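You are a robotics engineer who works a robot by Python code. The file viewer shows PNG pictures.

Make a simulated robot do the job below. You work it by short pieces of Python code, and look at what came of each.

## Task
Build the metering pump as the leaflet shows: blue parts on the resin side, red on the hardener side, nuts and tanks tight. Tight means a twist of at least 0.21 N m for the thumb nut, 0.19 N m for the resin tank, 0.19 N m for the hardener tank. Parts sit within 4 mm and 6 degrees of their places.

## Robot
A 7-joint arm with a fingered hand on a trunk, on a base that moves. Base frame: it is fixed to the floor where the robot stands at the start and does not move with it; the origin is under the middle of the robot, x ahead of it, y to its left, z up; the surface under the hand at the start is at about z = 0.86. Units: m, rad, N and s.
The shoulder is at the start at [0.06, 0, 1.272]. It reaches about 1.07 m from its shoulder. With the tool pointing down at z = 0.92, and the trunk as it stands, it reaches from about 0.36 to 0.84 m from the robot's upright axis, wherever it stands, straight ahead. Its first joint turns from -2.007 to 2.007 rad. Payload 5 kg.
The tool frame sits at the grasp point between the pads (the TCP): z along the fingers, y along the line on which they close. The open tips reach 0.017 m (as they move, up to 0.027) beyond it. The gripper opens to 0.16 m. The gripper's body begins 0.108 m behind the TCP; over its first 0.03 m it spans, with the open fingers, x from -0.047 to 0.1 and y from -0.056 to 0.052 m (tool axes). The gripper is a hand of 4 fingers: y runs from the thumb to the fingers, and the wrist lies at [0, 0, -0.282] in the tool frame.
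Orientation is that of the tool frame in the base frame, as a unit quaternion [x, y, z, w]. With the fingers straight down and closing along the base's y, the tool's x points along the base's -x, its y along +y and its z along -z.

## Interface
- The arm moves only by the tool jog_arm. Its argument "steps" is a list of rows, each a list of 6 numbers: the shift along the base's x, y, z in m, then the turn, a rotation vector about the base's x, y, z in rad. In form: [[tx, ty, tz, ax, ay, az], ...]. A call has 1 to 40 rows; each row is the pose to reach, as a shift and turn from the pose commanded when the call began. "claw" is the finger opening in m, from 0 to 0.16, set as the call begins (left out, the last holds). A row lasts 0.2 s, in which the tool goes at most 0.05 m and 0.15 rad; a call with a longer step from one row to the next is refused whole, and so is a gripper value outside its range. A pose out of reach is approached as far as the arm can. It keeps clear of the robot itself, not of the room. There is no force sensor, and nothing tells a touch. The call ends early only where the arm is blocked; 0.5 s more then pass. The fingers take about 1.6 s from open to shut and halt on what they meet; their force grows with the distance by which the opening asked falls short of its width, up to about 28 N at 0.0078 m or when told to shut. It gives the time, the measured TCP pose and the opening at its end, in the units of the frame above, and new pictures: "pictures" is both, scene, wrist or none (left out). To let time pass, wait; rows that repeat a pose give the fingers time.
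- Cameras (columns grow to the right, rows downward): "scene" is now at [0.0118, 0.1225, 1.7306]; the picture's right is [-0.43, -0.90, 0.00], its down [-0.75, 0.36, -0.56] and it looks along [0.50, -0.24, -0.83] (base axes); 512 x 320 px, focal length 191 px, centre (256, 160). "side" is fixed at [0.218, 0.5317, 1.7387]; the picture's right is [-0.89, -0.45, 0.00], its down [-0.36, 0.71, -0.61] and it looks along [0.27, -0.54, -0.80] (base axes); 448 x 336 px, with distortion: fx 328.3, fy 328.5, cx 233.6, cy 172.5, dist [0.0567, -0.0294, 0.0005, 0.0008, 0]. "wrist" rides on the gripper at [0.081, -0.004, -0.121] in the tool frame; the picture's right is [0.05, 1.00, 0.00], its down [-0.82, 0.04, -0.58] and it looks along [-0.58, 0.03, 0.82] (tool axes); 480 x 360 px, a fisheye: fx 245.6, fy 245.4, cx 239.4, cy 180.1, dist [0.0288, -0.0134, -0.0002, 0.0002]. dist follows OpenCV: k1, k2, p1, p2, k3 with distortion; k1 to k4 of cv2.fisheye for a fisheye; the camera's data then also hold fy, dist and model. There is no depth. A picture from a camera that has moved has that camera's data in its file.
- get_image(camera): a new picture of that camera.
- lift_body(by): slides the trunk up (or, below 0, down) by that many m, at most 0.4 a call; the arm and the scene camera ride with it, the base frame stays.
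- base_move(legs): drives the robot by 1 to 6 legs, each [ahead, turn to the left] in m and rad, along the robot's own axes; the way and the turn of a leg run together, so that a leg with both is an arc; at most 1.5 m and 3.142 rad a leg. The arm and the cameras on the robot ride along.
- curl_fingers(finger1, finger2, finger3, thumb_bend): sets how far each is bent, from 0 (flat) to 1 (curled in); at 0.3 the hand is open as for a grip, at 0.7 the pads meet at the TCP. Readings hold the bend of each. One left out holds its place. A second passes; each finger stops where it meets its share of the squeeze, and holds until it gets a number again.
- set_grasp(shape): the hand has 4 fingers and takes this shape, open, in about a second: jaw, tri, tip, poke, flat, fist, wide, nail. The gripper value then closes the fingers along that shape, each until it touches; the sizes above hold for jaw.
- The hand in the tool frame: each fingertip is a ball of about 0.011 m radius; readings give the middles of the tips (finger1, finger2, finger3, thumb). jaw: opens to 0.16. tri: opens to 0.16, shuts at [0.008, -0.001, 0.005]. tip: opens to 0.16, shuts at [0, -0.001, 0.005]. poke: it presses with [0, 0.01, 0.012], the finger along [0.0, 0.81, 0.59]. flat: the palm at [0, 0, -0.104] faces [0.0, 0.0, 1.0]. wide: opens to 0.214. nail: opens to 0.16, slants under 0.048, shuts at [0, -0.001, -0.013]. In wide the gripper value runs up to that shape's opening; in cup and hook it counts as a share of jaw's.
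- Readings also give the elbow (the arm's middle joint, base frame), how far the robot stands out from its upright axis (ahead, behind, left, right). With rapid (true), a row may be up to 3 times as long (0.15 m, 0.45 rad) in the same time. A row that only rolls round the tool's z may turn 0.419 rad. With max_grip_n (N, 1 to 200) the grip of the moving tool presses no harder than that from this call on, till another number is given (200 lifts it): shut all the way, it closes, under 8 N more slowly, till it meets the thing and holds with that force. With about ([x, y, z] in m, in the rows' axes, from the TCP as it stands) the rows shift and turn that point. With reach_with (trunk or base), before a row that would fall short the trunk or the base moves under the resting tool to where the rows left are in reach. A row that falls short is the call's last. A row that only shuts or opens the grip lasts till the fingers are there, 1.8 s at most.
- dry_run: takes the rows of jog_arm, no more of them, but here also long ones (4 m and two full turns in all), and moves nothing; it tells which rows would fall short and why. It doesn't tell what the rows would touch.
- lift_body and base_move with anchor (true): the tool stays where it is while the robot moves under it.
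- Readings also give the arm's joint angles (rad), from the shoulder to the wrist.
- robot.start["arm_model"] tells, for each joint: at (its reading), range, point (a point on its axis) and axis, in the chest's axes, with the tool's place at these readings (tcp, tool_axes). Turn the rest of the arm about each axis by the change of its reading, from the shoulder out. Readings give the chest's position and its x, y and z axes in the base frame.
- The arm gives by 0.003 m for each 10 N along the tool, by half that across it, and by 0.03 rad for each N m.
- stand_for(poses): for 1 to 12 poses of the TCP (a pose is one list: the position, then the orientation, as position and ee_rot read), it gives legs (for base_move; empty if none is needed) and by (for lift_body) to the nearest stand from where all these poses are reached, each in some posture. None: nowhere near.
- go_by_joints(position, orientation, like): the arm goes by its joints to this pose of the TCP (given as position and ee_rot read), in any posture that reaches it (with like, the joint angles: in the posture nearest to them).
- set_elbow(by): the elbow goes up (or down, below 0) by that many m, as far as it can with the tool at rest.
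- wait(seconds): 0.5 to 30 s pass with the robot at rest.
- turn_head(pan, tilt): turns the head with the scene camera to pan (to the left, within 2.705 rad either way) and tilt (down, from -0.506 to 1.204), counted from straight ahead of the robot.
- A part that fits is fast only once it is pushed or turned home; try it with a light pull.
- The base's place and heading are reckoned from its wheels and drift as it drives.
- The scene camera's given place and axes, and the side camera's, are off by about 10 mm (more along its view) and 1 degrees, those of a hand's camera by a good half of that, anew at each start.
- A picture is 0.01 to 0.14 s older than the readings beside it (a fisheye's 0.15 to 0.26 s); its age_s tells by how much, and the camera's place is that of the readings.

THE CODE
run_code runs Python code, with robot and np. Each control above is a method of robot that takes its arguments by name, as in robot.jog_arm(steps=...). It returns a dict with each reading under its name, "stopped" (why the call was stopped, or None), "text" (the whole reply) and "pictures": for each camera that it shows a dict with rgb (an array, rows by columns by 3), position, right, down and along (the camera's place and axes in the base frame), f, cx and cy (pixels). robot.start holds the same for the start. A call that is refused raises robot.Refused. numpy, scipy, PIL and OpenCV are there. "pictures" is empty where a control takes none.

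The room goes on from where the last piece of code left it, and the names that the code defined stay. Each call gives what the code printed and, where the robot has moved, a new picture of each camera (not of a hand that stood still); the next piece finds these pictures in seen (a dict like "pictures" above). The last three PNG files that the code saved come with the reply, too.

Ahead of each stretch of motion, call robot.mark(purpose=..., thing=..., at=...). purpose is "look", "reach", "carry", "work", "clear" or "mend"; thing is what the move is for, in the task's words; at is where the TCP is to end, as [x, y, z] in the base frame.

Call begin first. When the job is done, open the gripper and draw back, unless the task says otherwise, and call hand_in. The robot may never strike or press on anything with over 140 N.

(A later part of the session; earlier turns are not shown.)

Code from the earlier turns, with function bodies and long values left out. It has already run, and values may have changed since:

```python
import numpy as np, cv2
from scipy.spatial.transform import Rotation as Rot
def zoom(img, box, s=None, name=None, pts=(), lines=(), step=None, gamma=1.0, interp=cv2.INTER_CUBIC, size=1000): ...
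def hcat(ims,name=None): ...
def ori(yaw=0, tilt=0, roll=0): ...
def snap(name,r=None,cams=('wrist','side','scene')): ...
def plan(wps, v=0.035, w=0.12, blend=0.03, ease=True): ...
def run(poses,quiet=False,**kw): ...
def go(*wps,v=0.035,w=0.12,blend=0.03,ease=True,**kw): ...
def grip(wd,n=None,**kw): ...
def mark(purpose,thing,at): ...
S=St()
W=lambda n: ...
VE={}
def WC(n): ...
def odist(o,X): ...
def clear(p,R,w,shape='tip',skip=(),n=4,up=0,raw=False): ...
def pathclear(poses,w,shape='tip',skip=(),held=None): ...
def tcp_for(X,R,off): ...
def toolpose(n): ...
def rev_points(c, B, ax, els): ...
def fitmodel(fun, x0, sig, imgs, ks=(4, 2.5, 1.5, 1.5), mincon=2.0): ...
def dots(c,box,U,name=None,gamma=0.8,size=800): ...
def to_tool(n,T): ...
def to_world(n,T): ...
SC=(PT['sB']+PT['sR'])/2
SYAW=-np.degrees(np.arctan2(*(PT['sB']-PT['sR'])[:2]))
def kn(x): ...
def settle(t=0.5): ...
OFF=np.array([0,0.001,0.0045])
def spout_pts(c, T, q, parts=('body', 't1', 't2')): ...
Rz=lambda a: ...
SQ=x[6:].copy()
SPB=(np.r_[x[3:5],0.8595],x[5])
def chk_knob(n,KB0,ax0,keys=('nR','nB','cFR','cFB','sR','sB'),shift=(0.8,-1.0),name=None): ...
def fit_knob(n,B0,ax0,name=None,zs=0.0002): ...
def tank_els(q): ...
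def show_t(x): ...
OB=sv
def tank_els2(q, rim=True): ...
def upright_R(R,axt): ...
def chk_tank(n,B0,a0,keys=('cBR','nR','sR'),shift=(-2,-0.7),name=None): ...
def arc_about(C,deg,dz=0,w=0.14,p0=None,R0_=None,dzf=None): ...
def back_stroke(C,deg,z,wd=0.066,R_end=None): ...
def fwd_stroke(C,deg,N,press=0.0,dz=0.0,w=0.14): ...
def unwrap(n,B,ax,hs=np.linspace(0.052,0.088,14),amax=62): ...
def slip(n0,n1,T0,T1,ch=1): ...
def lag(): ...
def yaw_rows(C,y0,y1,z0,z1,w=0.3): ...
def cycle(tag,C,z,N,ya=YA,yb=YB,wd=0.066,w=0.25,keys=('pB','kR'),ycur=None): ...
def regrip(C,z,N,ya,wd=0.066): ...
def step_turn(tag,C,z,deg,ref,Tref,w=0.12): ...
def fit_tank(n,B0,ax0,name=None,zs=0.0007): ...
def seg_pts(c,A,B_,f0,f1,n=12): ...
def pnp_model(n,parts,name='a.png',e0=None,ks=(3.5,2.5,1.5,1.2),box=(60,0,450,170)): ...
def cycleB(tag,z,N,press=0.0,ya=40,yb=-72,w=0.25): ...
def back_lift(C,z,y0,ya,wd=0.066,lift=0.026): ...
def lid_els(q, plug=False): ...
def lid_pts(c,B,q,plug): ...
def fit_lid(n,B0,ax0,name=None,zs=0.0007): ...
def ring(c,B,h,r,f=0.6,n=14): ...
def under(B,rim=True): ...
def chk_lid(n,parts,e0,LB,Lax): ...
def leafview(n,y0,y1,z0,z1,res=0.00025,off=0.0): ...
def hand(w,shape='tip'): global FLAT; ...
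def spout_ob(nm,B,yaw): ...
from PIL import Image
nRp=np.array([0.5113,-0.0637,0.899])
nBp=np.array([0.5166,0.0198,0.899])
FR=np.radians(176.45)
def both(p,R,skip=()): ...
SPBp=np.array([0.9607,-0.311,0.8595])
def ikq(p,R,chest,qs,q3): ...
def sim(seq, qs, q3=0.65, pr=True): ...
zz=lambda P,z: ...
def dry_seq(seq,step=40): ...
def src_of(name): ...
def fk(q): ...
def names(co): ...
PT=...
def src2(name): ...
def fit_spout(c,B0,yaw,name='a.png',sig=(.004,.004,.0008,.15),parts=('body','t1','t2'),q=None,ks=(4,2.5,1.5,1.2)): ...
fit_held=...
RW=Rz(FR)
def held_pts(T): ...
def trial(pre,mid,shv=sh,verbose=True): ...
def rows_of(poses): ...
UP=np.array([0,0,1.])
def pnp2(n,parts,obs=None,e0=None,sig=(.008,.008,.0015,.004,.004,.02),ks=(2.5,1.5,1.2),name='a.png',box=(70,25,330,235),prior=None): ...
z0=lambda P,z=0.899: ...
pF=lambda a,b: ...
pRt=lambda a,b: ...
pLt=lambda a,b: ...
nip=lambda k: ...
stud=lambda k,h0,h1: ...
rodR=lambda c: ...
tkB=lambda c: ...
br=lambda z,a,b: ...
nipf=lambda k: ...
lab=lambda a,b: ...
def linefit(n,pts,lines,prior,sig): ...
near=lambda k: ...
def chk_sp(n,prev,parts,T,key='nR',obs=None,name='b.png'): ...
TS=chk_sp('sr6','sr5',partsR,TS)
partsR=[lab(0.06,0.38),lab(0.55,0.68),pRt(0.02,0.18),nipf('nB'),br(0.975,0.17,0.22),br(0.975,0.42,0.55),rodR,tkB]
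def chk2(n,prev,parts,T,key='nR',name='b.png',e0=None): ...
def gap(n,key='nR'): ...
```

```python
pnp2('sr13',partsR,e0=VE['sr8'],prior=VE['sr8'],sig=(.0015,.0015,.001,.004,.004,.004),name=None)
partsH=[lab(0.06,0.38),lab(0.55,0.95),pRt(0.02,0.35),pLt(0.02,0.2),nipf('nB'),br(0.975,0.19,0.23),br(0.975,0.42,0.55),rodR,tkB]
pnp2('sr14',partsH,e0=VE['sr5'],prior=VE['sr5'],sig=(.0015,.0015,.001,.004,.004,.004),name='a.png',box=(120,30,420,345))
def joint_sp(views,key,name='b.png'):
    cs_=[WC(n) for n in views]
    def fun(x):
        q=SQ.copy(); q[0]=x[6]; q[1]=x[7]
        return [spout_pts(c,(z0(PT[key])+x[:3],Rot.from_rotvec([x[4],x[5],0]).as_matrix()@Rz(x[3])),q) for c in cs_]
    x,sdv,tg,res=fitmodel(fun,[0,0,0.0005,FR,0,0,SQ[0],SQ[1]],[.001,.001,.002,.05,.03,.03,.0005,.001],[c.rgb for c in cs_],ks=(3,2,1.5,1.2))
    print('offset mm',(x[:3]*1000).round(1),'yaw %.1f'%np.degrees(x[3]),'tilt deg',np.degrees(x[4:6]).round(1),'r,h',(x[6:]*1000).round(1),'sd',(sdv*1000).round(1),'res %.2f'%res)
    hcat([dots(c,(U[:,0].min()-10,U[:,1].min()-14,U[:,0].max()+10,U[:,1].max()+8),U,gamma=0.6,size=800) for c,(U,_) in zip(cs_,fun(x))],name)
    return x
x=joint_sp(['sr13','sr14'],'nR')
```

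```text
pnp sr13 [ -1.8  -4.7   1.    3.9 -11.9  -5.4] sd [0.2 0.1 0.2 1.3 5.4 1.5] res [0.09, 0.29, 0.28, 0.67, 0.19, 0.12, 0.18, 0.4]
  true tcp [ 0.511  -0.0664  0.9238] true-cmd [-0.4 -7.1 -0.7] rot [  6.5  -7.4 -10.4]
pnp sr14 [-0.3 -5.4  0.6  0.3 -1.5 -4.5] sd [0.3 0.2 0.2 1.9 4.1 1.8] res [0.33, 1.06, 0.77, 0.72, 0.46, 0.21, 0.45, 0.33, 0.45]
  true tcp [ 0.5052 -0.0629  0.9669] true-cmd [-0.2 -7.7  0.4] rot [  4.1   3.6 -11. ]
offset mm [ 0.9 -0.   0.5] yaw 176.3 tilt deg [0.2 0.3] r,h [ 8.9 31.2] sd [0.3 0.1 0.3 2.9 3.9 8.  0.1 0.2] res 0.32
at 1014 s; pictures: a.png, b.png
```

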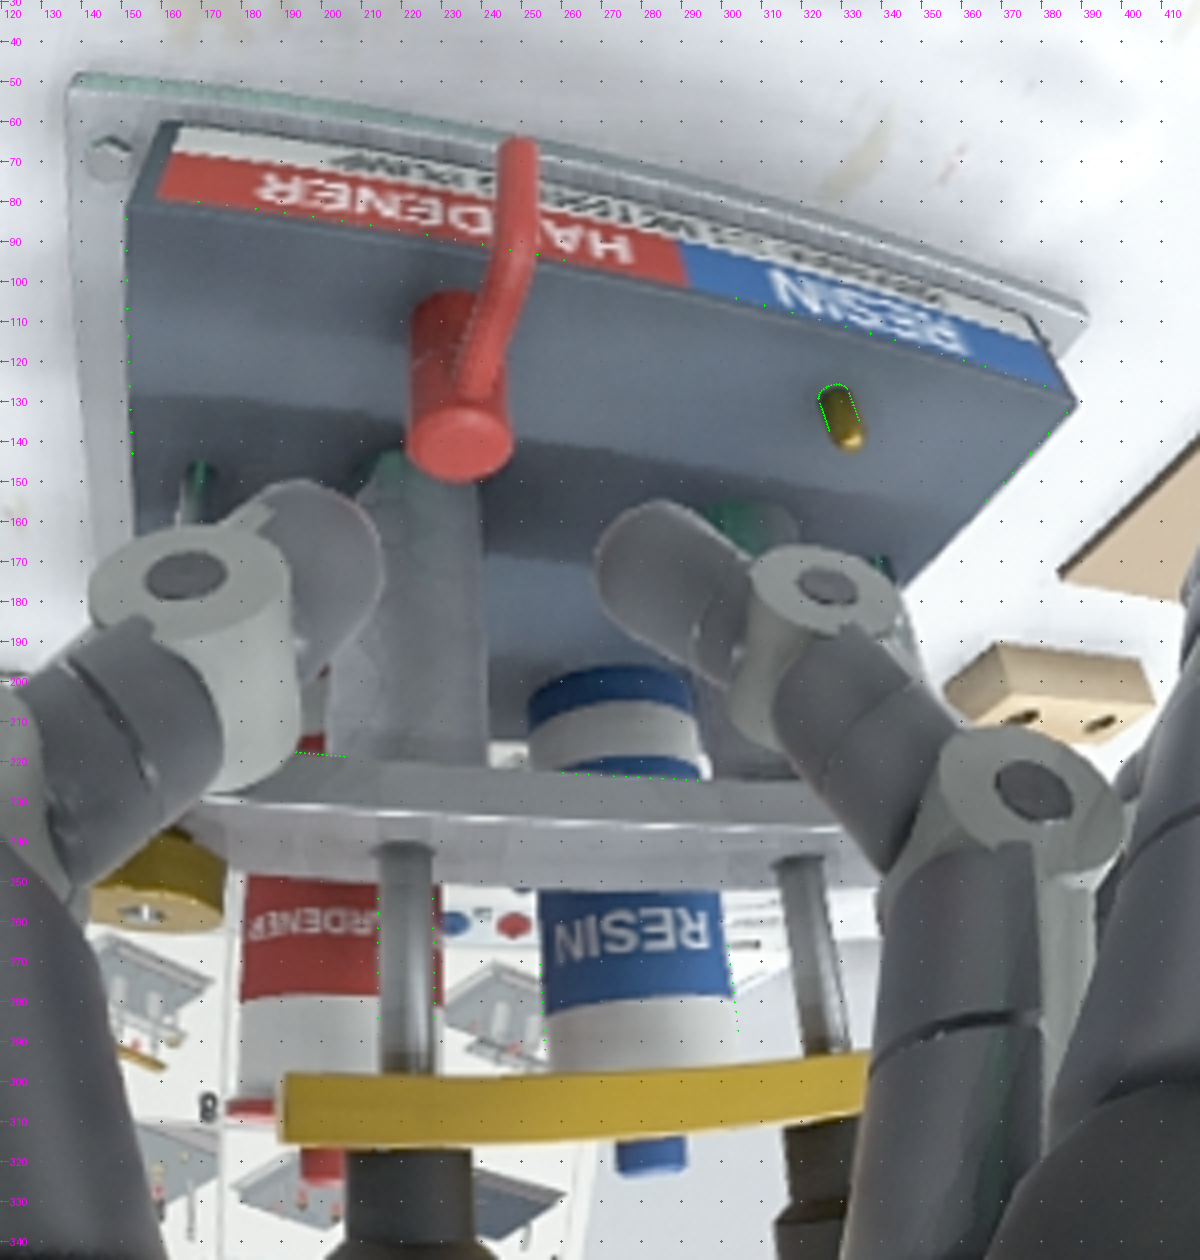

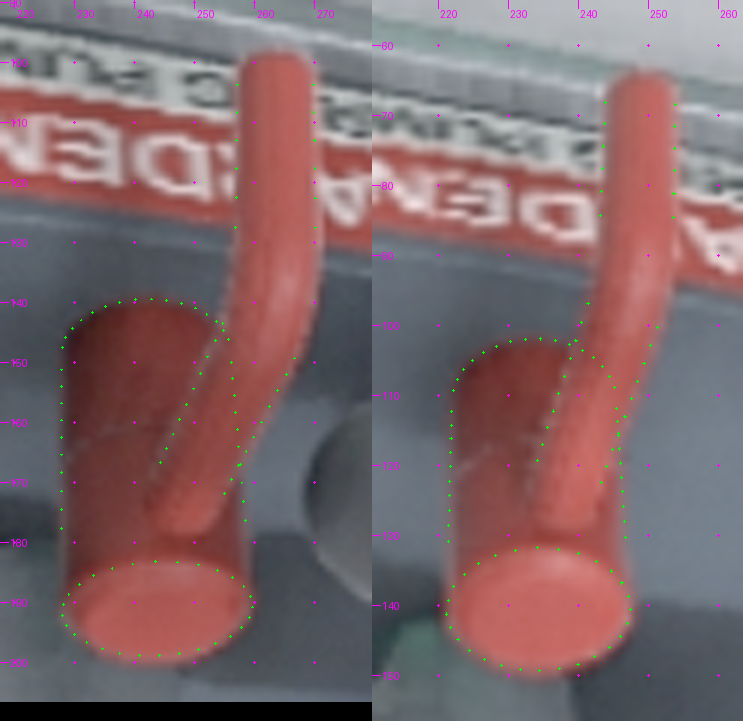

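```python
DD=np.array([-0.002,-0.008,0.0])   # true minus commanded
OB['bridge']=('b',SC[0],SC[1],0.0197,0.105,SYAW,0.975,0.985)
def armclear(poses,q3s=(0.0,0.6),keys=('leaflet',)):
    ch=np.array(S.r['chest position']); out=[]
    for q3 in q3s:
        q=np.array(S.r['joint angles']); best=(9,None); Q=[]
        for j,(p,R) in enumerate(poses):
            q,er,el=ikq(p,R,ch,q,q3 if j>8 else q[2]); Q.append(np.r_[np.degrees(q),er*100]); wr=p+R.apply([0,0,-0.282])
            X=np.vstack([[np.r_[p+R.apply([0,0,-t]),0.045] for t in(0.17,0.2,0.24)],[np.r_[wr,0.065]],[np.r_[wr+(el-wr)*t,0.052] for t in np.linspace(0.1,0.9,12)]])
            for k_ in keys:
                d=(odist(OB[k_],X[:,:3]+DD)-X[:,3]); i=int(np.argmin(d))
                if d[i]<best[0]: best=(round(d[i],3),k_,j,i)
        Q=np.array(Q); out.append((q3,best,'J4',Q[:,3].min().round(),Q[:,3].max().round(),'J5',Q[:,4].min().round(),'J6',Q[:,5].min().round(),'J7',Q[:,6].max().round(),'err',Q[:,7].max().round(1)))
    for o in out: print(o)
YB=np.degrees(SPB[1])+180+5-360; TB_=24; Rb=ori(YB,TB_)
pgB=tcp_for(SPBp+[0,0,0.0235],Rb,OFF)-DD; phB=pgB+[0,0,0.036]; pwB=np.array([0.935,-0.44,0.975])
wps=[(np.array([0.503,-0.05,1.04]),ori(6,14)),(np.array([0.53,-0.06,1.12]),ori(-8,8)),(np.array([0.63,-0.2,1.135]),ori(-95,5)),(np.array([0.72,-0.38,1.11]),ori(-185,12)),(np.array([0.83,-0.455,1.04]),ori(-243,22)),(pwB,Rb)]
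poses=plan(wps,v=0.04,w=0.142,blend=0.035); print(pathclear([(p+DD,R) for p,R in poses],0.031,'tip',skip=('sRi',)))
p2=[(pwB+(phB-pwB)*f+[0.008*np.sin(np.pi*f),0,0],Rb) for f in np.linspace(0,1,8)]+[(pgB,Rb)]
print(pathclear([(p+DD,R) for p,R in p2],0.031,'tip'))
armclear(poses+p2)
r=robot.dry_run(steps=rows_of(poses[1::2]+[poses[-1]]+p2[1::2]+[p2[-1]])); print(len(poses),r['text'][:250])
```

```text
bridge/th_tip@0 22 nutR/th_tip@0 30 yoke/th_tip@2 30 knobR/th_tip@3 31 barR/th_tip@0 32 of 39 rows
spB/f2_tip@8 3 spBt/f2_tip@8 10 foot/f1_tip@8 10 table/th_tip@8 10 leaflet/f3_tip@4 19 of 9 rows
(0.0, (np.float64(0.023), 'leaflet', 47, 5), 'J4', np.float64(33.0), np.float64(144.0), 'J5', np.float64(-131.0), 'J6', np.float64(23.0), 'J7', np.float64(128.0), 'err', np.float64(0.0))
(0.6, (np.float64(0.026), 'leaflet', 47, 5), 'J4', np.float64(33.0), np.float64(144.0), 'J5', np.float64(-131.0), 'J6', np.float64(23.0), 'J7', np.float64(141.0), 'err', np.float64(0.0))
39 every row is in reach
fingertips at the last pose, as now bent (base frame): [[0.852, -0.358, 0.883], [0.938, -0.307, 0.879], [0.838, -0.307, 0.912], [0.992, -0.299, 0.882]]
at 1014 s; pictures: scene, wrist, side
```

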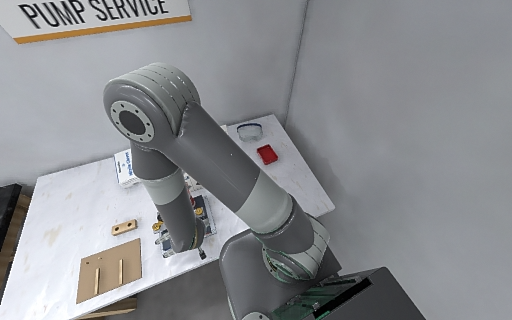

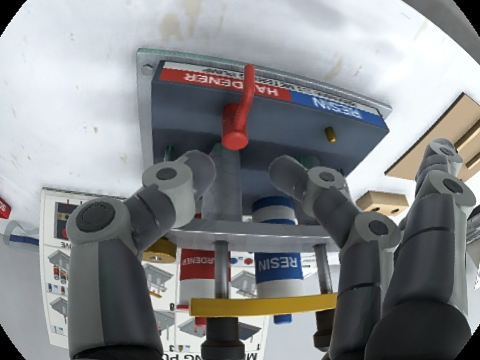

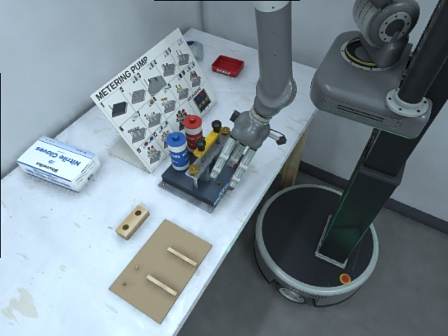

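```python
print(pathclear([(p+DD,R) for p,R in poses],0.031,'tip',skip=('sRi','bridge','nut','bar','pl','stud','nip','base')))
mark('reach','blue spout',pgB)
run(poses); settle(); snap('sb0')
Image.fromarray(W('sb0').rgb).resize((960,720),Image.LANCZOS).save('b.png')
```

```text
yoke/th_tip@2 30 knobR/th_tip@3 31 knobRt/f2_tip@4 33 knobB/f3@2 33 leaflet/th@31 34 of 39 rows
t=1022.9 stop None p [ 0.9365 -0.4406  0.9736] err mm [ 1.5 -0.6 -1.4] rot err mrad [-5.9  4.7 -1.6] w 0.0302 bend [0.02, 0.62, 0.01, 0.62]
   tips [[0.0302, 0.1224, -0.0125], [0.0002, 0.0259, 0.0068], [-0.0304, 0.1252, -0.0156], [0.0003, -0.0278, 0.0038]] J [0.253, 1.335, -0.136, 0.749, 0.052, 1.562, 2.004] chest [0.1844, -0.3303, 1.335]
at 1023 s; pictures: scene, wrist, side, b.png
```

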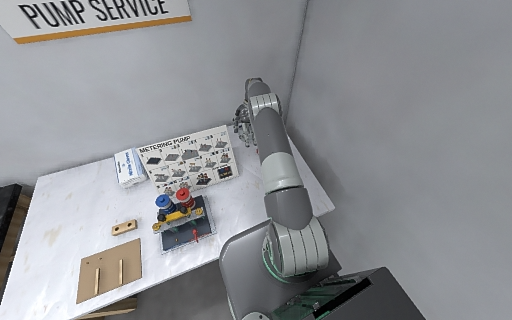

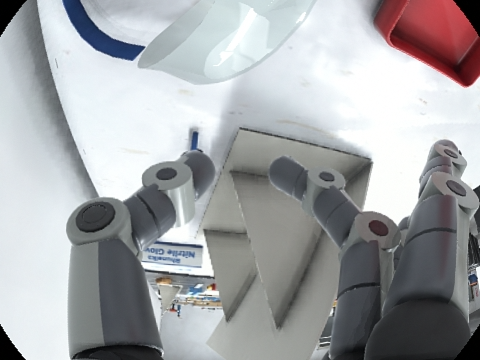

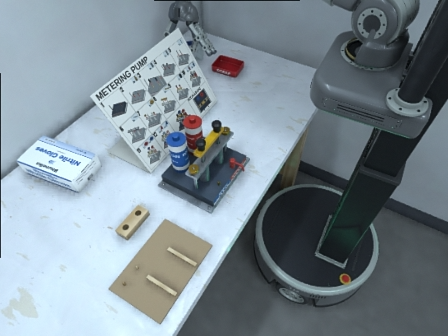

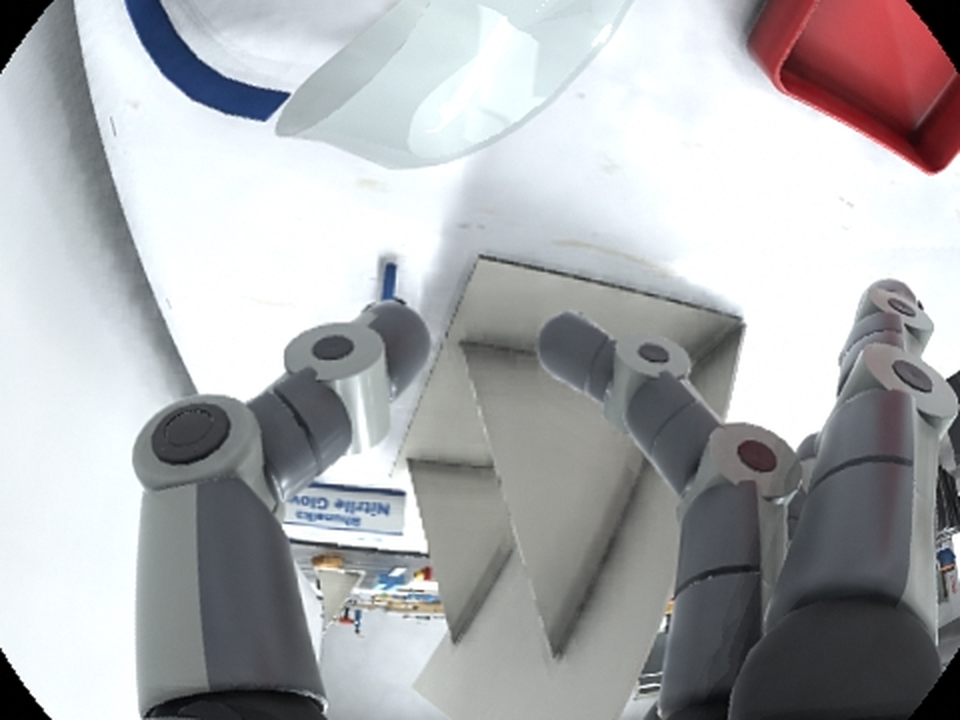

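```python
VE['sb0']=np.array([-0.003,-0.008,0,0,0,-0.005]); c=WC('sb0')
zoom(c,(170,110,390,345),5,'a.png',gamma=1.2,step=10)
for nm,uv,z in [('foot rear right',(240.3,128.3),0.8625),('foot front right',(372,161.5),0.8625),('rib rear foot',(230,171.5),0.8625),('rib foot mid',(268,176),0.8625),('rib2 rear foot',(203.5,230),0.8625),('tube end',(195.5,131),0.8615),('goggles tip',(138,66),0.90),('goggles front',(200,84),0.90),('tray corner',(467,86),0.888)]:
    print(nm,c.atz(uv,z).round(4))
print(c.pos, SPBp+Rz(SPB[1])@[0.0424,0,0.002],PT['leafR'])
```

```text
foot rear right [ 0.9185 -0.3719  0.8625]
foot front right [ 0.728  -0.3574  0.8625]
rib rear foot [ 0.9135 -0.2844  0.8625]
rib foot mid [ 0.8591 -0.2856  0.8625]
rib2 rear foot [ 0.928  -0.0308  0.8625]
tube end [ 0.9662 -0.3559  0.8615]
goggles tip [ 1.0118 -0.4616  0.9   ]
goggles front [ 0.9658 -0.4516  0.9   ]
tray corner [ 0.7327 -0.526   0.888 ]
[ 0.9593 -0.5639  1.0462] [ 0.965  -0.3532  0.8615] [ 0.7275 -0.3581  0.8615]
at 1023 s; pictures: a.png
```

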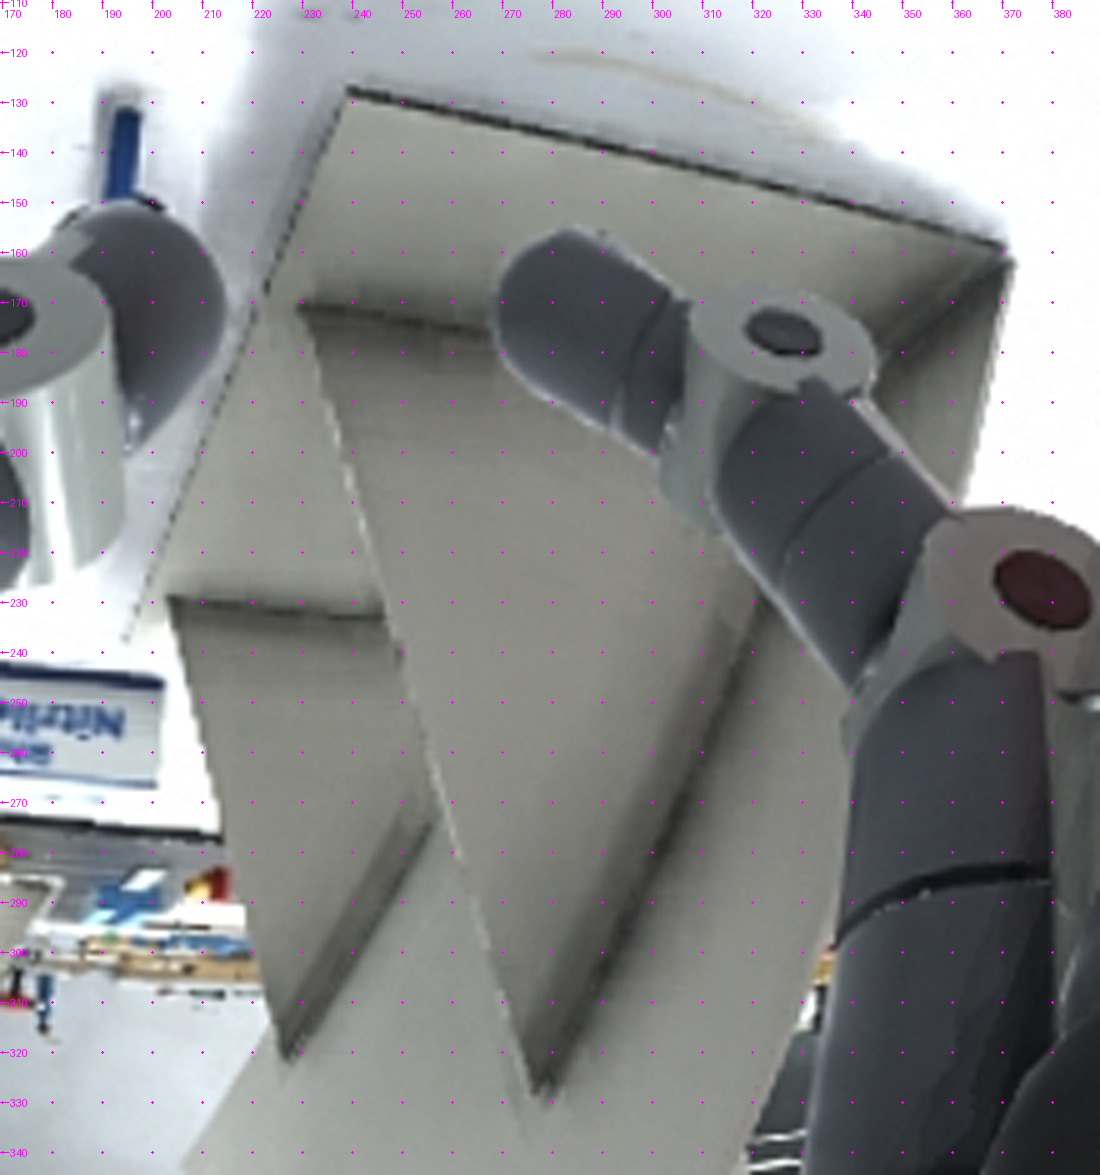

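```python
OB['rib']=('b',0.835,-0.278,0.08,0.003,-3.55,0.86,1.07)
OB['goggles']=('b',1.02,-0.56,0.11,0.11,-3.6,0.86,0.925)
for off,t in ((5,24),(10,24),(12,24),(12,27)):
    R=ori(np.degrees(SPB[1])+180+off-360,t); p=tcp_for(SPBp+[0,0,0.0235],R,OFF)
    print(off,t,clear(p,R,0.031,'tip',skip=('spB',),n=6,up=0.036),'|',clear(p,R,0.016,'hold',skip=('spB',),n=5))
    p2=[(S.cp+(p-DD+[0,0,0.036]-S.cp)*f+[0.008*np.sin(np.pi*f),0,0],R) for f in np.linspace(0,1,10)]+[(p-DD,R)]
    armclear(p2,q3s=(-0.2,))
```

```text
5 24 foot/f1_tip 10 table/th_tip 10 rib/f3_tip 20 goggles/cam 24 brown/th_tip 27 leaflet/palm 31 | foot/f1_tip -3 table/f1_tip 1 rib/f3_tip 9 goggles/cam 24 brown/th_tip 32
(-0.2, (np.float64(0.021), 'leaflet', 10, 5), 'J4', np.float64(33.0), np.float64(44.0), 'J5', np.float64(4.0), 'J6', np.float64(84.0), 'J7', np.float64(124.0), 'err', np.float64(0.0))
10 24 table/th_tip 10 foot/f1_tip 11 brown/th_tip 25 goggles/cam 25 rib/f2_tip 28 leaflet/f3_tip 33 | foot/f1_tip -3 table/f1_tip 1 rib/f3_tip 17 goggles/cam 25 brown/th_tip 30
(-0.2, (np.float64(0.017), 'leaflet', 10, 6), 'J4', np.float64(24.0), np.float64(39.0), 'J5', np.float64(0.0), 'J6', np.float64(89.0), 'J7', np.float64(121.0), 'err', np.float64(0.0))
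12 24 table/th_tip 10 foot/f1_tip 12 brown/th_tip 24 goggles/cam 26 rib/f2_tip 29 leaflet/f3_tip 33 | foot/f1_tip -3 table/f1_tip 1 rib/f3_tip 20 goggles/cam 26 brown/th_tip 29
(-0.2, (np.float64(0.013), 'leaflet', 10, 6), 'J4', np.float64(17.0), np.float64(37.0), 'J5', np.float64(-1.0), 'J6', np.float64(92.0), 'J7', np.float64(119.0), 'err', np.float64(0.0))
12 27 table/th_tip 10 foot/f1_tip 11 goggles/cam 18 brown/th_tip 24 rib/f2_tip 29 leaflet/f3_tip 33 | foot/f1_tip -5 table/f1_tip -1 goggles/cam 18 rib/f3_tip 21 brown/th_tip 30
(-0.2, (np.float64(0.014), 'leaflet', 10, 6), 'J4', np.float64(12.0), np.float64(31.0), 'J5', np.float64(-2.0), 'J6', np.float64(99.0), 'J7', np.float64(118.0), 'err', np.float64(2.0))
at 1023 s; pictures: none, as the robot has not moved
```

```python
YB=np.degrees(SPB[1])+180+8-360; Rb=ori(YB,23.5)
pgB=tcp_for(SPBp+[0.0005,0,0.0235],Rb,OFF)-DD; phB=pgB+[0,0,0.036]
wps=[(np.array([0.958,-0.385,0.945]),Rb),(phB,Rb)]
poses=plan(wps,v=0.02,w=0.05,blend=0.025); print(pathclear([(p+DD,R) for p,R in poses],0.031,'tip')); armclear(poses,q3s=(-0.2,))
r=robot.dry_run(steps=rows_of(poses+[(pgB+[0.003,0,-0.002],Rb)])); print(r['text'][:100])
if 'every row' in r['text']:
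    run(poses); settle(); snap('sb1'); VE['sb1']=VE['sb0'].copy()
    Image.fromarray(W('sb1').rgb).resize((960,720),Image.LANCZOS).save('b.png')
    c=WC('sb1'); Bs,ys,im=fit_spout(c,SPBp,SPB[1],ks=(6,4,2.5,1.5,1.2))
```

```text
spB/f2_tip@9 20 leaflet/f3_tip@5 24 spBt/f2_tip@9 26 goggles/f2_tip@2 26 rib/f3_tip@9 26 of 10 rows
(-0.2, (np.float64(0.041), 'leaflet', 9, 1), 'J4', np.float64(35.0), np.float64(43.0), 'J5', np.float64(3.0), 'J6', np.float64(86.0), 'J7', np.float64(123.0), 'err', np.float64(0.0))
every row is in reach
fingertips at the last pose, as now bent (base frame): [[0.857, -0.365, 0.884]
t=1025.7 stop None p [ 0.9643 -0.3043  0.9207] err mm [-0.3  0.2 -2.4] rot err mrad [ 0.4  8.3 -8.5] w 0.0302 bend [0.02, 0.62, 0.01, 0.62]
   tips [[0.0302, 0.1224, -0.0125], [0.0002, 0.0259, 0.0068], [-0.0304, 0.1252, -0.0156], [0.0003, -0.0278, 0.0038]] J [0.077, 1.47, -0.12, 0.611, 0.098, 1.496, 2.162] chest [0.1844, -0.3302, 1.335]
spout [ 0.9622 -0.3134  0.861 ] yaw -84.8 sd [0.1 0.4 0.4 2.9] res 0.26
at 1026 s; pictures: scene, wrist, side, b.png, a.png
```

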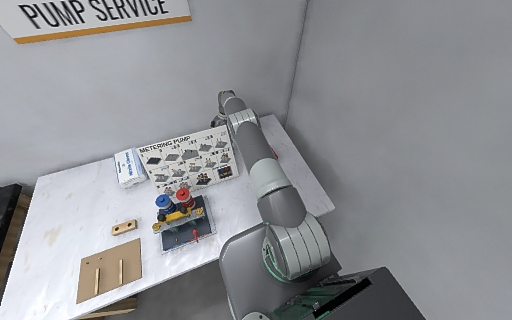

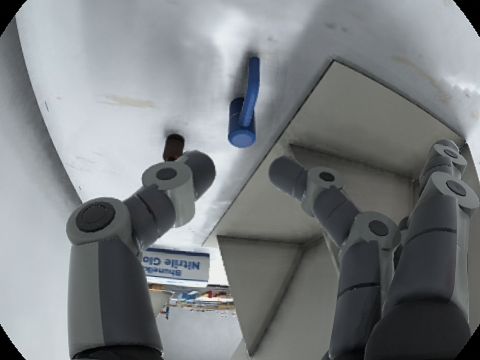

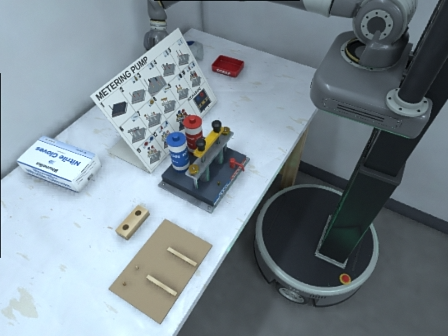

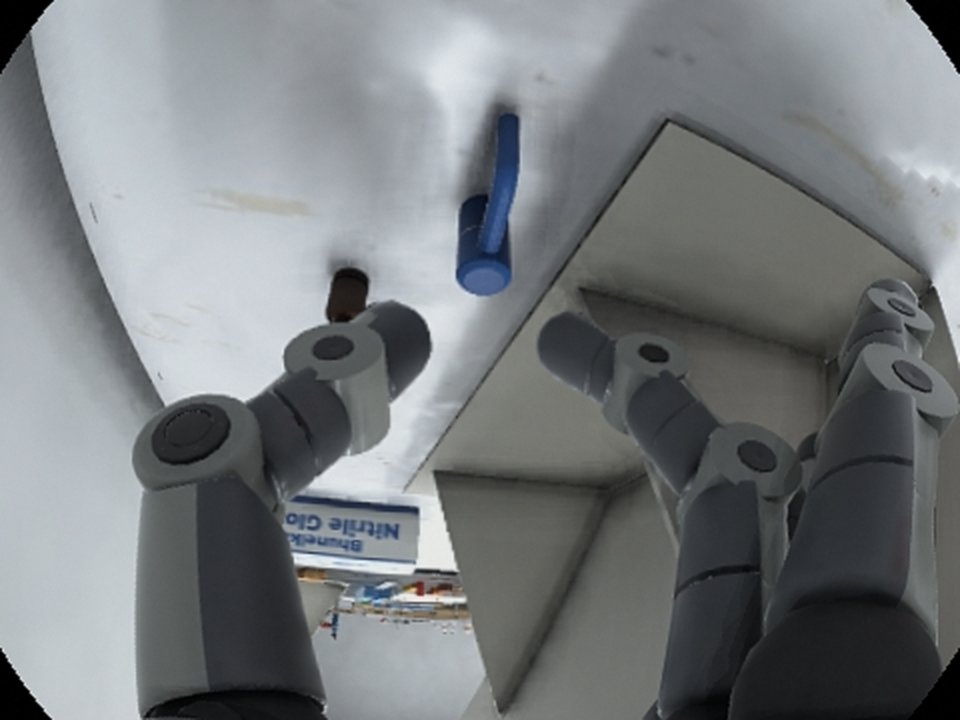

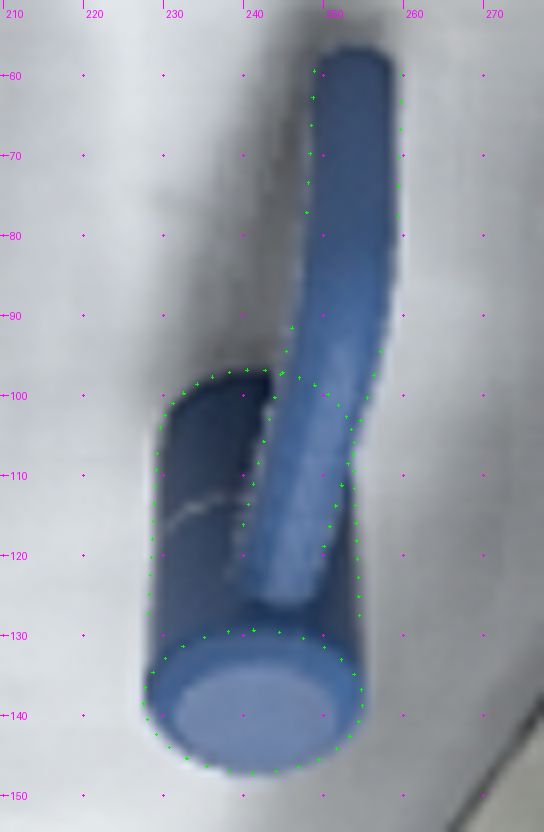

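```python
p_,R_=toolpose('sb1'); Bs_=Bs+[0,0.0004,-0.0004]
pg=S.cp+(Bs_+[0,0,0.0228]-R_.apply(OFF)-p_); print(pg,S.cp)
go((np.r_[pg[:2],S.cp[2]-0.008],None),(pg,None),v=0.011,blend=0.005); settle(); snap('sb2'); VE['sb2']=VE['sb0'].copy()
c=WC('sb2'); B1,y1,im=fit_spout(c,Bs,ys,sig=(.003,.003,.001,.1))
p_,R_=toolpose('sb2'); print('pinch point of spout in tool',R_.inv().apply(B1+[0,0,0.0228]-p_))
zoom(c,(170,90,310,220),7,'b.png',gamma=0.7,step=0)
```

```text
[ 0.9658 -0.3079  0.8896] [ 0.9646 -0.3045  0.9231]
t=1028.6 stop None p [ 0.9674 -0.3073  0.8886] err mm [ 1.6  0.6 -1. ] rot err mrad [ 0.7  5.6 -9.1] w 0.0302 bend [0.02, 0.62, 0.01, 0.62]
   tips [[0.0302, 0.1224, -0.0125], [0.0002, 0.0259, 0.0068], [-0.0304, 0.1252, -0.0156], [0.0003, -0.0278, 0.0038]] J [0.087, 1.585, -0.127, 0.461, 0.087, 1.532, 2.166] chest [0.1843, -0.3302, 1.335]
spout [ 0.962  -0.3141  0.8602] yaw -84.6 sd [0.1 0.4 0.3 2.7] res 0.29
pinch point of spout in tool [0.0017 0.0025 0.0047]
at 1029 s; pictures: scene, wrist, side, a.png, b.png
```

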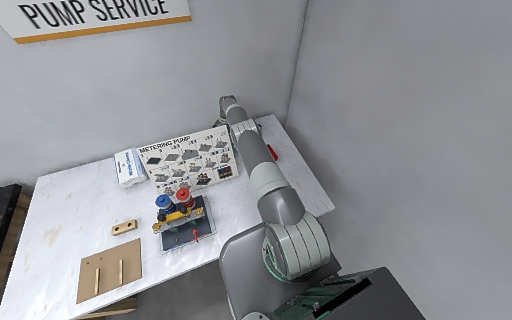

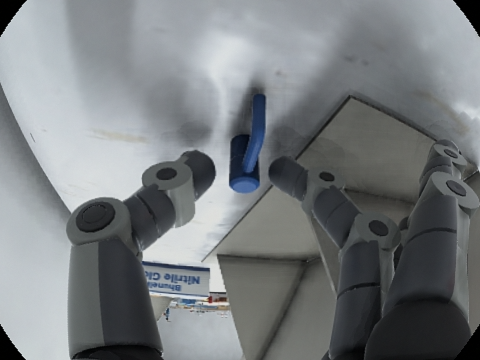

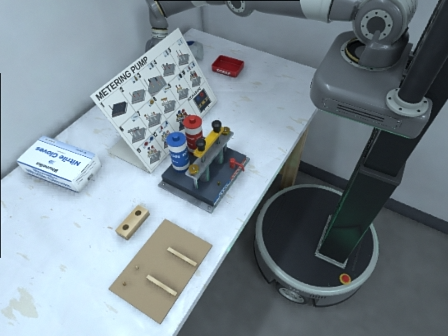

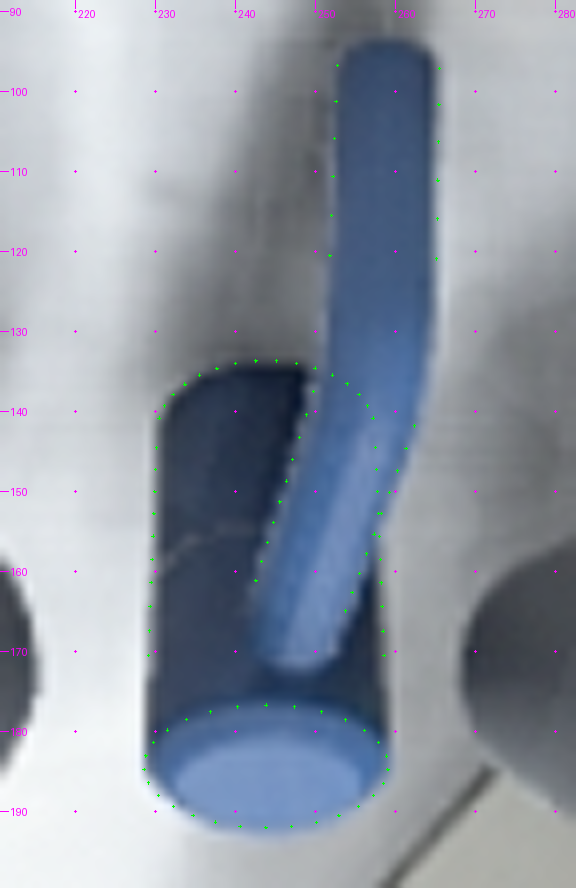

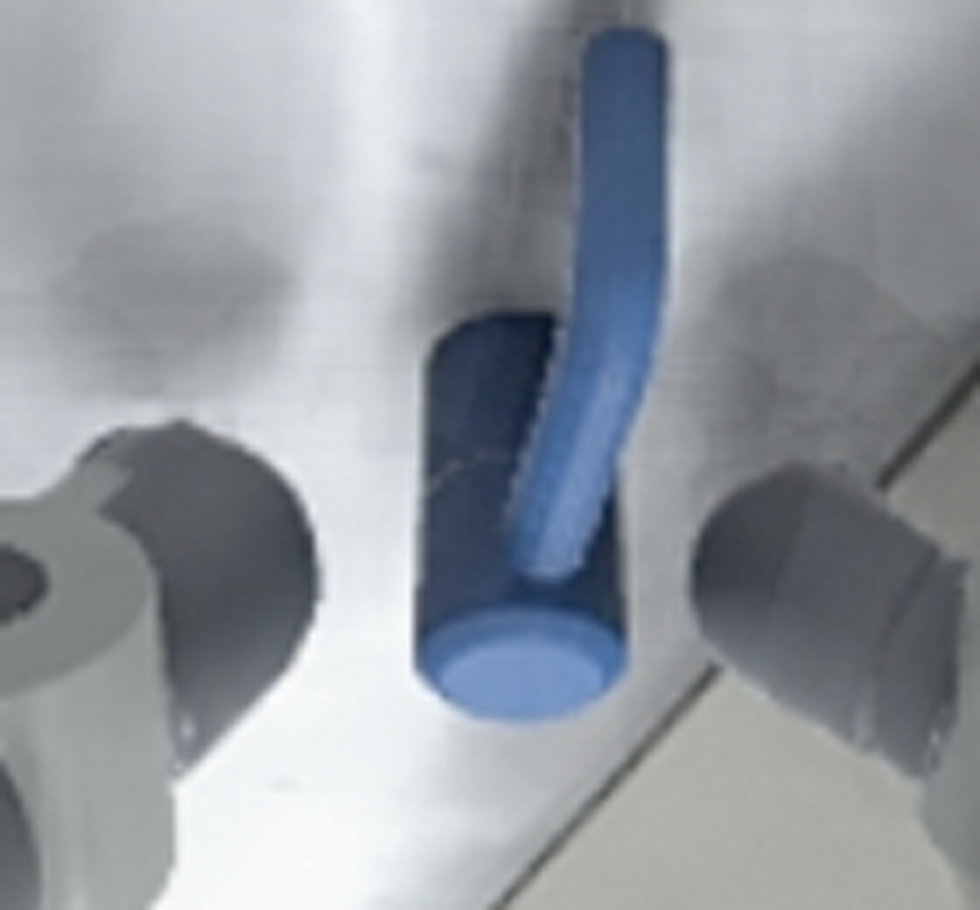

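```python
go((S.cp+Rb.apply([0.0012,0.0014,0.0003]),None),quiet=True)
grip(0.0,24); print(S.r['width'])
if 0.011<S.r['width']<0.021:
    mark('carry','blue spout',nBp+[0,0.007,0.027])
    go((S.cp+[0,-0.002,0.02],None),(S.cp+[0,-0.012,0.04],None),v=0.014,blend=0.01); settle(); snap('sb3'); VE['sb3']=VE['sb0'].copy()
    T0b=to_tool('sb2',(B1,Rz(y1))); T0b=(T0b[0]-[0.0012,0.0014,0.0003],T0b[1])
    TSB=fit_held('sb3',T0b)
    o,Rw=to_world('sb3',TSB); print('axis',Rw[:,2],'yaw',np.degrees(np.arctan2(Rw[1,0],Rw[0,0])))
```

```text
t=1031.1 stop None p [ 0.9652 -0.3086  0.8857] err mm [ 0.5  0.6 -3.2] rot err mrad [-1.1  6.4 -7.5] w 0.0141 bend [0.13, 0.68, 0.12, 0.66]
   tips [[0.03, 0.1093, -0.003], [-0.0002, 0.0158, 0.0052], [-0.0299, 0.1128, -0.0045], [-0.0007, -0.0189, 0.0034]] J [0.089, 1.576, -0.124, 0.483, 0.093, 1.518, 2.162] chest [0.1844, -0.3302, 1.335]
0.0141
t=1032.8 stop None p [ 0.9652 -0.3216  0.9287] err mm [ 0.5 -0.4 -0.2] rot err mrad [-1.1  6.4 -7.5] w 0.014 bend [0.26, 0.68, 0.27, 0.66]
   tips [[0.0299, 0.0951, 0.0047], [-0.0002, 0.0158, 0.0052], [-0.0302, 0.094, 0.0055], [-0.0007, -0.0189, 0.0034]] J [0.098, 1.47, -0.129, 0.592, 0.087, 1.529, 2.136] chest [0.1845, -0.3302, 1.335]
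held: bottom [ 0.0092 -0.0002  0.0233] pinch [0.0006 0.0009 0.0022] change [ -0.3  -1.2  -2.1  42.2 -19.1  -7.1] sd [0.3 0.1 0.6 4.5 7.9 2.9] res 0.25
axis [-0.0363 -0.0286  0.9989] yaw -85.2350649192211
at 1033 s; pictures: scene, wrist, side, a.png
```

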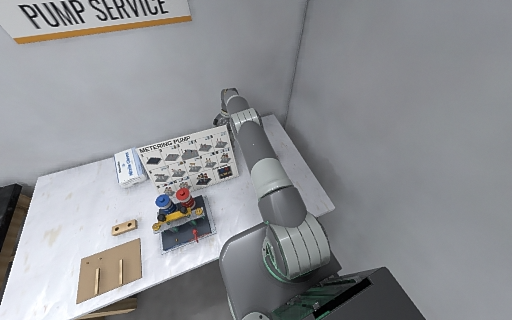

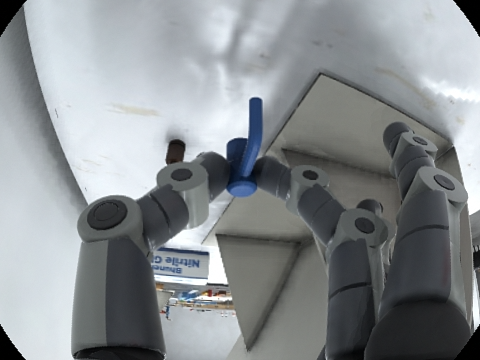

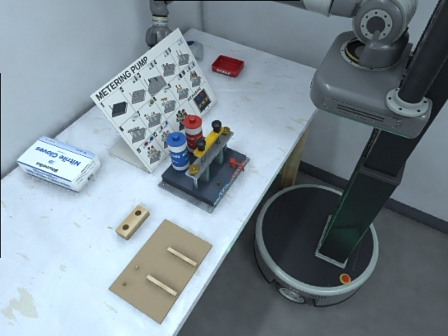

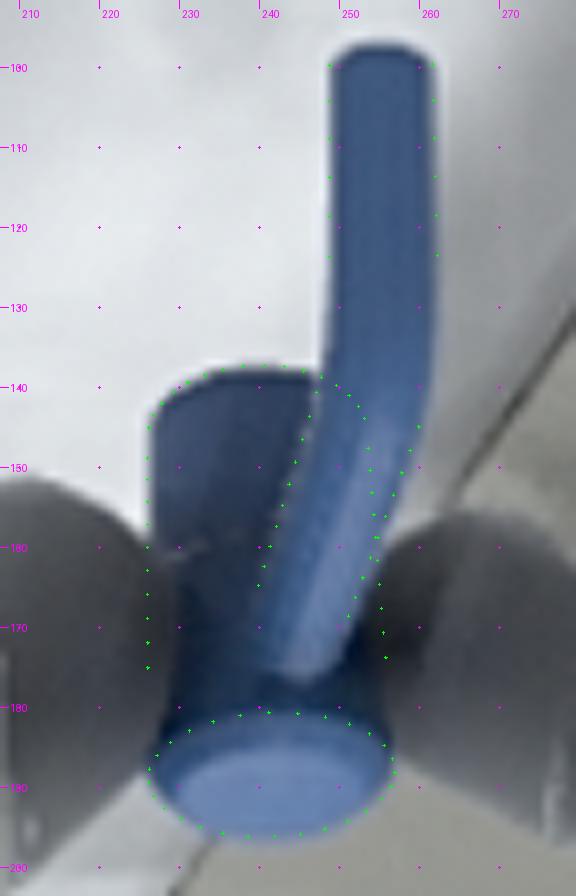

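```python
for k_ in ['spB','spBt','spBe']: OB.pop(k_,None)
# true-minus-commanded as found at the red hover
eP=np.array([0.0003,-0.0066,0.0003]); eR=Rot.from_rotvec([0.005,0.001,-0.0115])
Rtrue=Rot.from_matrix(RW@TSB[1].T); RhB=eR.inv()*Rtrue; phB=z0(PT['nB'],0.923)-Rtrue.apply(TSB[0])-eP
print(phB,np.degrees((RhB*ori(4.45,23).inv()).as_rotvec()))
wps=[(np.array([0.957,-0.39,0.95]),Rb),(np.array([0.925,-0.445,0.985]),ori(YB+3,23)),(np.array([0.82,-0.455,1.05]),ori(-238,21)),(np.array([0.72,-0.37,1.12]),ori(-180,12)),(np.array([0.63,-0.18,1.145]),ori(-90,5)),(np.array([0.53,-0.02,1.13]),ori(-10,10)),(np.array([0.497,0.022,1.05]),ori(4,19)),(phB+[-0.012,0,0.04],RhB),(phB,RhB)]
poses=plan(wps,v=0.036,w=0.14,blend=0.03); print(pathclear([(p+DD,R) for p,R in poses],0.016,'hold',held=held_pts(TSB),skip=('nipB','plate')))
print(pathclear([(p+DD,R) for p,R in poses[:-5]],0.016,'hold',held=held_pts(TSB)))
armclear(poses,q3s=(-0.15,0.4))
r=robot.dry_run(steps=rows_of(poses[1::2]+[poses[-1],(phB+[0,0,-0.032],RhB)])); print(len(poses),r['text'][:250])
```

```text
[0.516  0.0254 0.9477] [2.4645 0.8079 0.9076]
goggles/held@2 7 bridge/th@43 26 barB/th_tip@43 27 leaflet/palm@0 29 knobRt/held@34 34 of 44 rows
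goggles/held@2 7 leaflet/palm@0 29 knobRt/held@34 34 knobB/f2_tip@38 36 rib/f3_tip@0 39 of 39 rows
(-0.15, (np.float64(0.046), 'leaflet', 0, 0), 'J4', np.float64(35.0), np.float64(134.0), 'J5', np.float64(-123.0), 'J6', np.float64(15.0), 'J7', np.float64(121.0), 'err', np.float64(0.0))
(0.4, (np.float64(0.046), 'leaflet', 0, 0), 'J4', np.float64(35.0), np.float64(134.0), 'J5', np.float64(-119.0), 'J6', np.float64(33.0), 'J7', np.float64(121.0), 'err', np.float64(0.0))
44 every row is in reach
fingertips at the last pose, as now bent (base frame): [[0.483, 0.118, 0.903], [0.518, 0.041, 0.909], [0.538, 0.121, 0.927], [0.519, 0.006, 0.911]]
at 1033 s; pictures: scene, wrist, side
```

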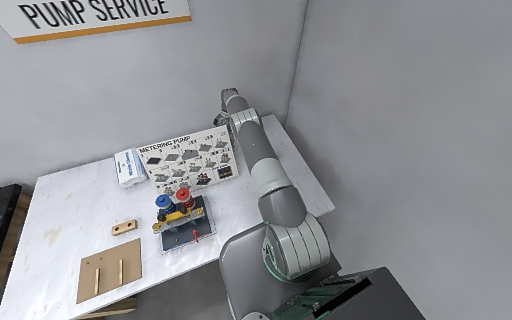

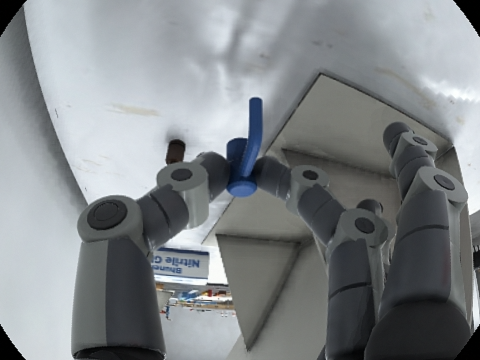

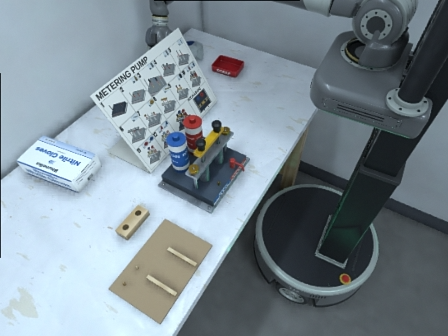

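```python
wps=[(np.array([0.957,-0.38,0.972]),Rb),(np.array([0.925,-0.445,1.008]),ori(YB+5,23)),(np.array([0.82,-0.455,1.06]),ori(-234,21)),(np.array([0.72,-0.37,1.12]),ori(-178,12)),(np.array([0.63,-0.18,1.145]),ori(-90,5)),(np.array([0.53,-0.02,1.13]),ori(-16,10)),(np.array([0.497,0.022,1.05]),ori(1,19)),(phB+[-0.012,0,0.04],RhB),(phB,RhB)]
poses=plan(wps,v=0.04,w=0.146,blend=0.03); print(pathclear([(p+DD,R) for p,R in poses],0.016,'hold',held=held_pts(TSB),skip=('nipB','plate')))
mc=min(clear(p+DD,R,0.016,'hold',raw=True,skip=('nipB','plate')) for p,R in poses); print(mc,len(poses))
r=robot.dry_run(steps=rows_of(poses[1::2]+[poses[-1],(phB+[0,0,-0.032],RhB)])); print(r['text'][:60])
if 'every row' in r['text'] and mc>0.015 and len(poses)<=40:
    run(poses); settle(); snap('sb4')
    Image.fromarray(W('sb4').rgb).resize((960,720),Image.LANCZOS).save('b.png')
```

```text
leaflet/palm@1 24 goggles/held@2 25 bridge/th@39 26 barB/th_tip@39 27 knobRt/held@31 34 of 40 rows
0.023842433203456928 40
every row is in reach
fingertips at the last pose, as now be
t=1041.8 stop None p [0.5194 0.0246 0.9481] err mm [ 3.4 -0.8  0.4] rot err mrad [ 6.1  6.4 -7.6] w 0.0138 bend [0.27, 0.68, 0.27, 0.66]
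   tips [[0.0302, 0.0949, 0.0049], [-0.0004, 0.0148, 0.0064], [-0.0299, 0.0958, 0.0036], [-0.0007, -0.0189, 0.0034]] J [-0.806, 0.768, 0.302, 2.292, -2.068, 0.595, 1.091] chest [0.1843, -0.3302, 1.3347]
at 1042 s; pictures: scene, wrist, side, b.png
```

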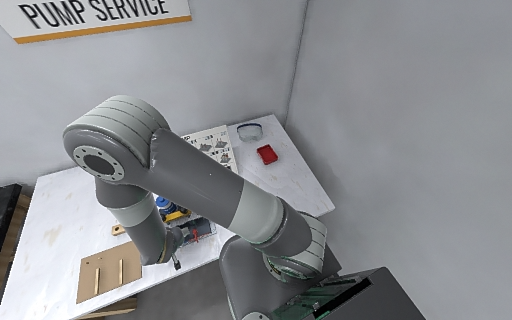

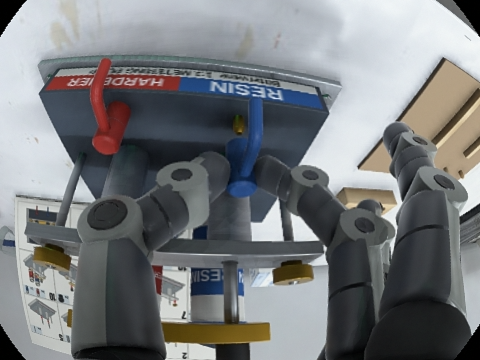

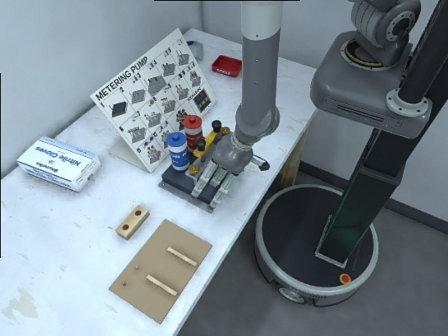

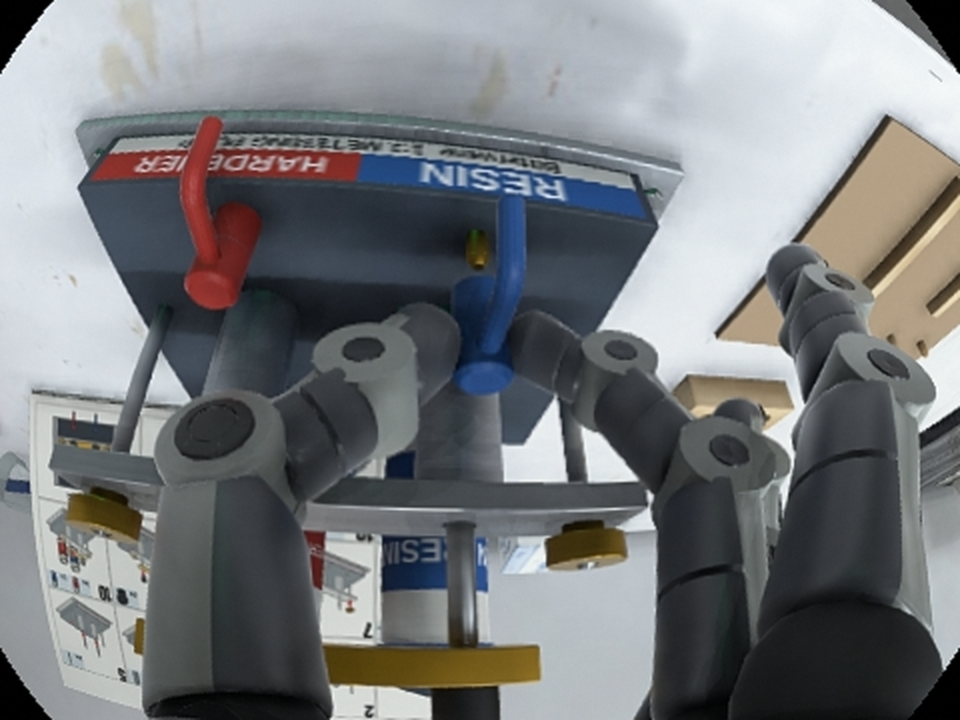

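```python
rodB=lambda c:rev_points(c,np.array([0.5694,0.0166,0.986]),UP,[('side',0.008,0.033,0.005)])
partsB=[lab(0.08,0.2),lab(0.33,0.48),lab(0.53,0.72),lab(0.86,0.94),pRt(0.02,0.3),pLt(0.02,0.3),nipf('nB'),br(0.975,0.02,0.12),br(0.975,0.9,0.98),br(0.975,0.58,0.64),rodB]
e=pnp2('sb4',partsB,obs={'cFR':(39.5,93.3),'cFB':(329,112.3)},e0=VE['sr6'],prior=VE['sr6'],sig=(.002,.002,.0012,.004,.004,.005),box=(30,40,350,345),ks=(3,2,1.5,1.2))
TSB=fit_held('sb4',TSB,name=None,sig=(.0004,.0005,.0004,.02,.02,.02),ks=(2.5,1.5,1.2))
o,Rw=to_world('sb4',TSB); print('bottom - nipple foot',((o-z0(PT['nB']))*1000).round(1),'axis',Rw[:,2].round(3),'yaw %.1f'%np.degrees(np.arctan2(Rw[1,0],Rw[0,0])))
c=WC('sb4'); U=np.vstack([nipf('nB')(c)[0],spout_pts(c,(o,Rw),SQ)[0]])
dots(c,(200,85,290,205),U,'b.png',gamma=0.6,size=1000)
```

```text
pnp sb4 [-1.  -5.7  1.5  4.7 -2.7 -6.5] sd [0.2 0.1 0.1 1.4 4.  1.8] res [0.08, 0.08, 0.13, 0.09, 0.66, 0.77, 0.74, 0.3, 0.18, 0.25, 0.39]
  true tcp [0.5179 0.0188 0.9494] true-cmd [ 1.9 -6.6  1.7] rot [  9.6   3.7 -13.2]
held: bottom [ 0.0093 -0.0005  0.0231] pinch [0.0007 0.0008 0.002 ] change [ 0.  -0.3 -0.2 11.  -3.3  5.7] sd [0.2 0.2 0.4 6.1 7.1 3.8] res 0.49
bottom - nipple foot [ 1.4 -0.1 25.5] axis [-0.001  0.003  1.   ] yaw 175.8
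at 1042 s; pictures: a.png, b.png
```

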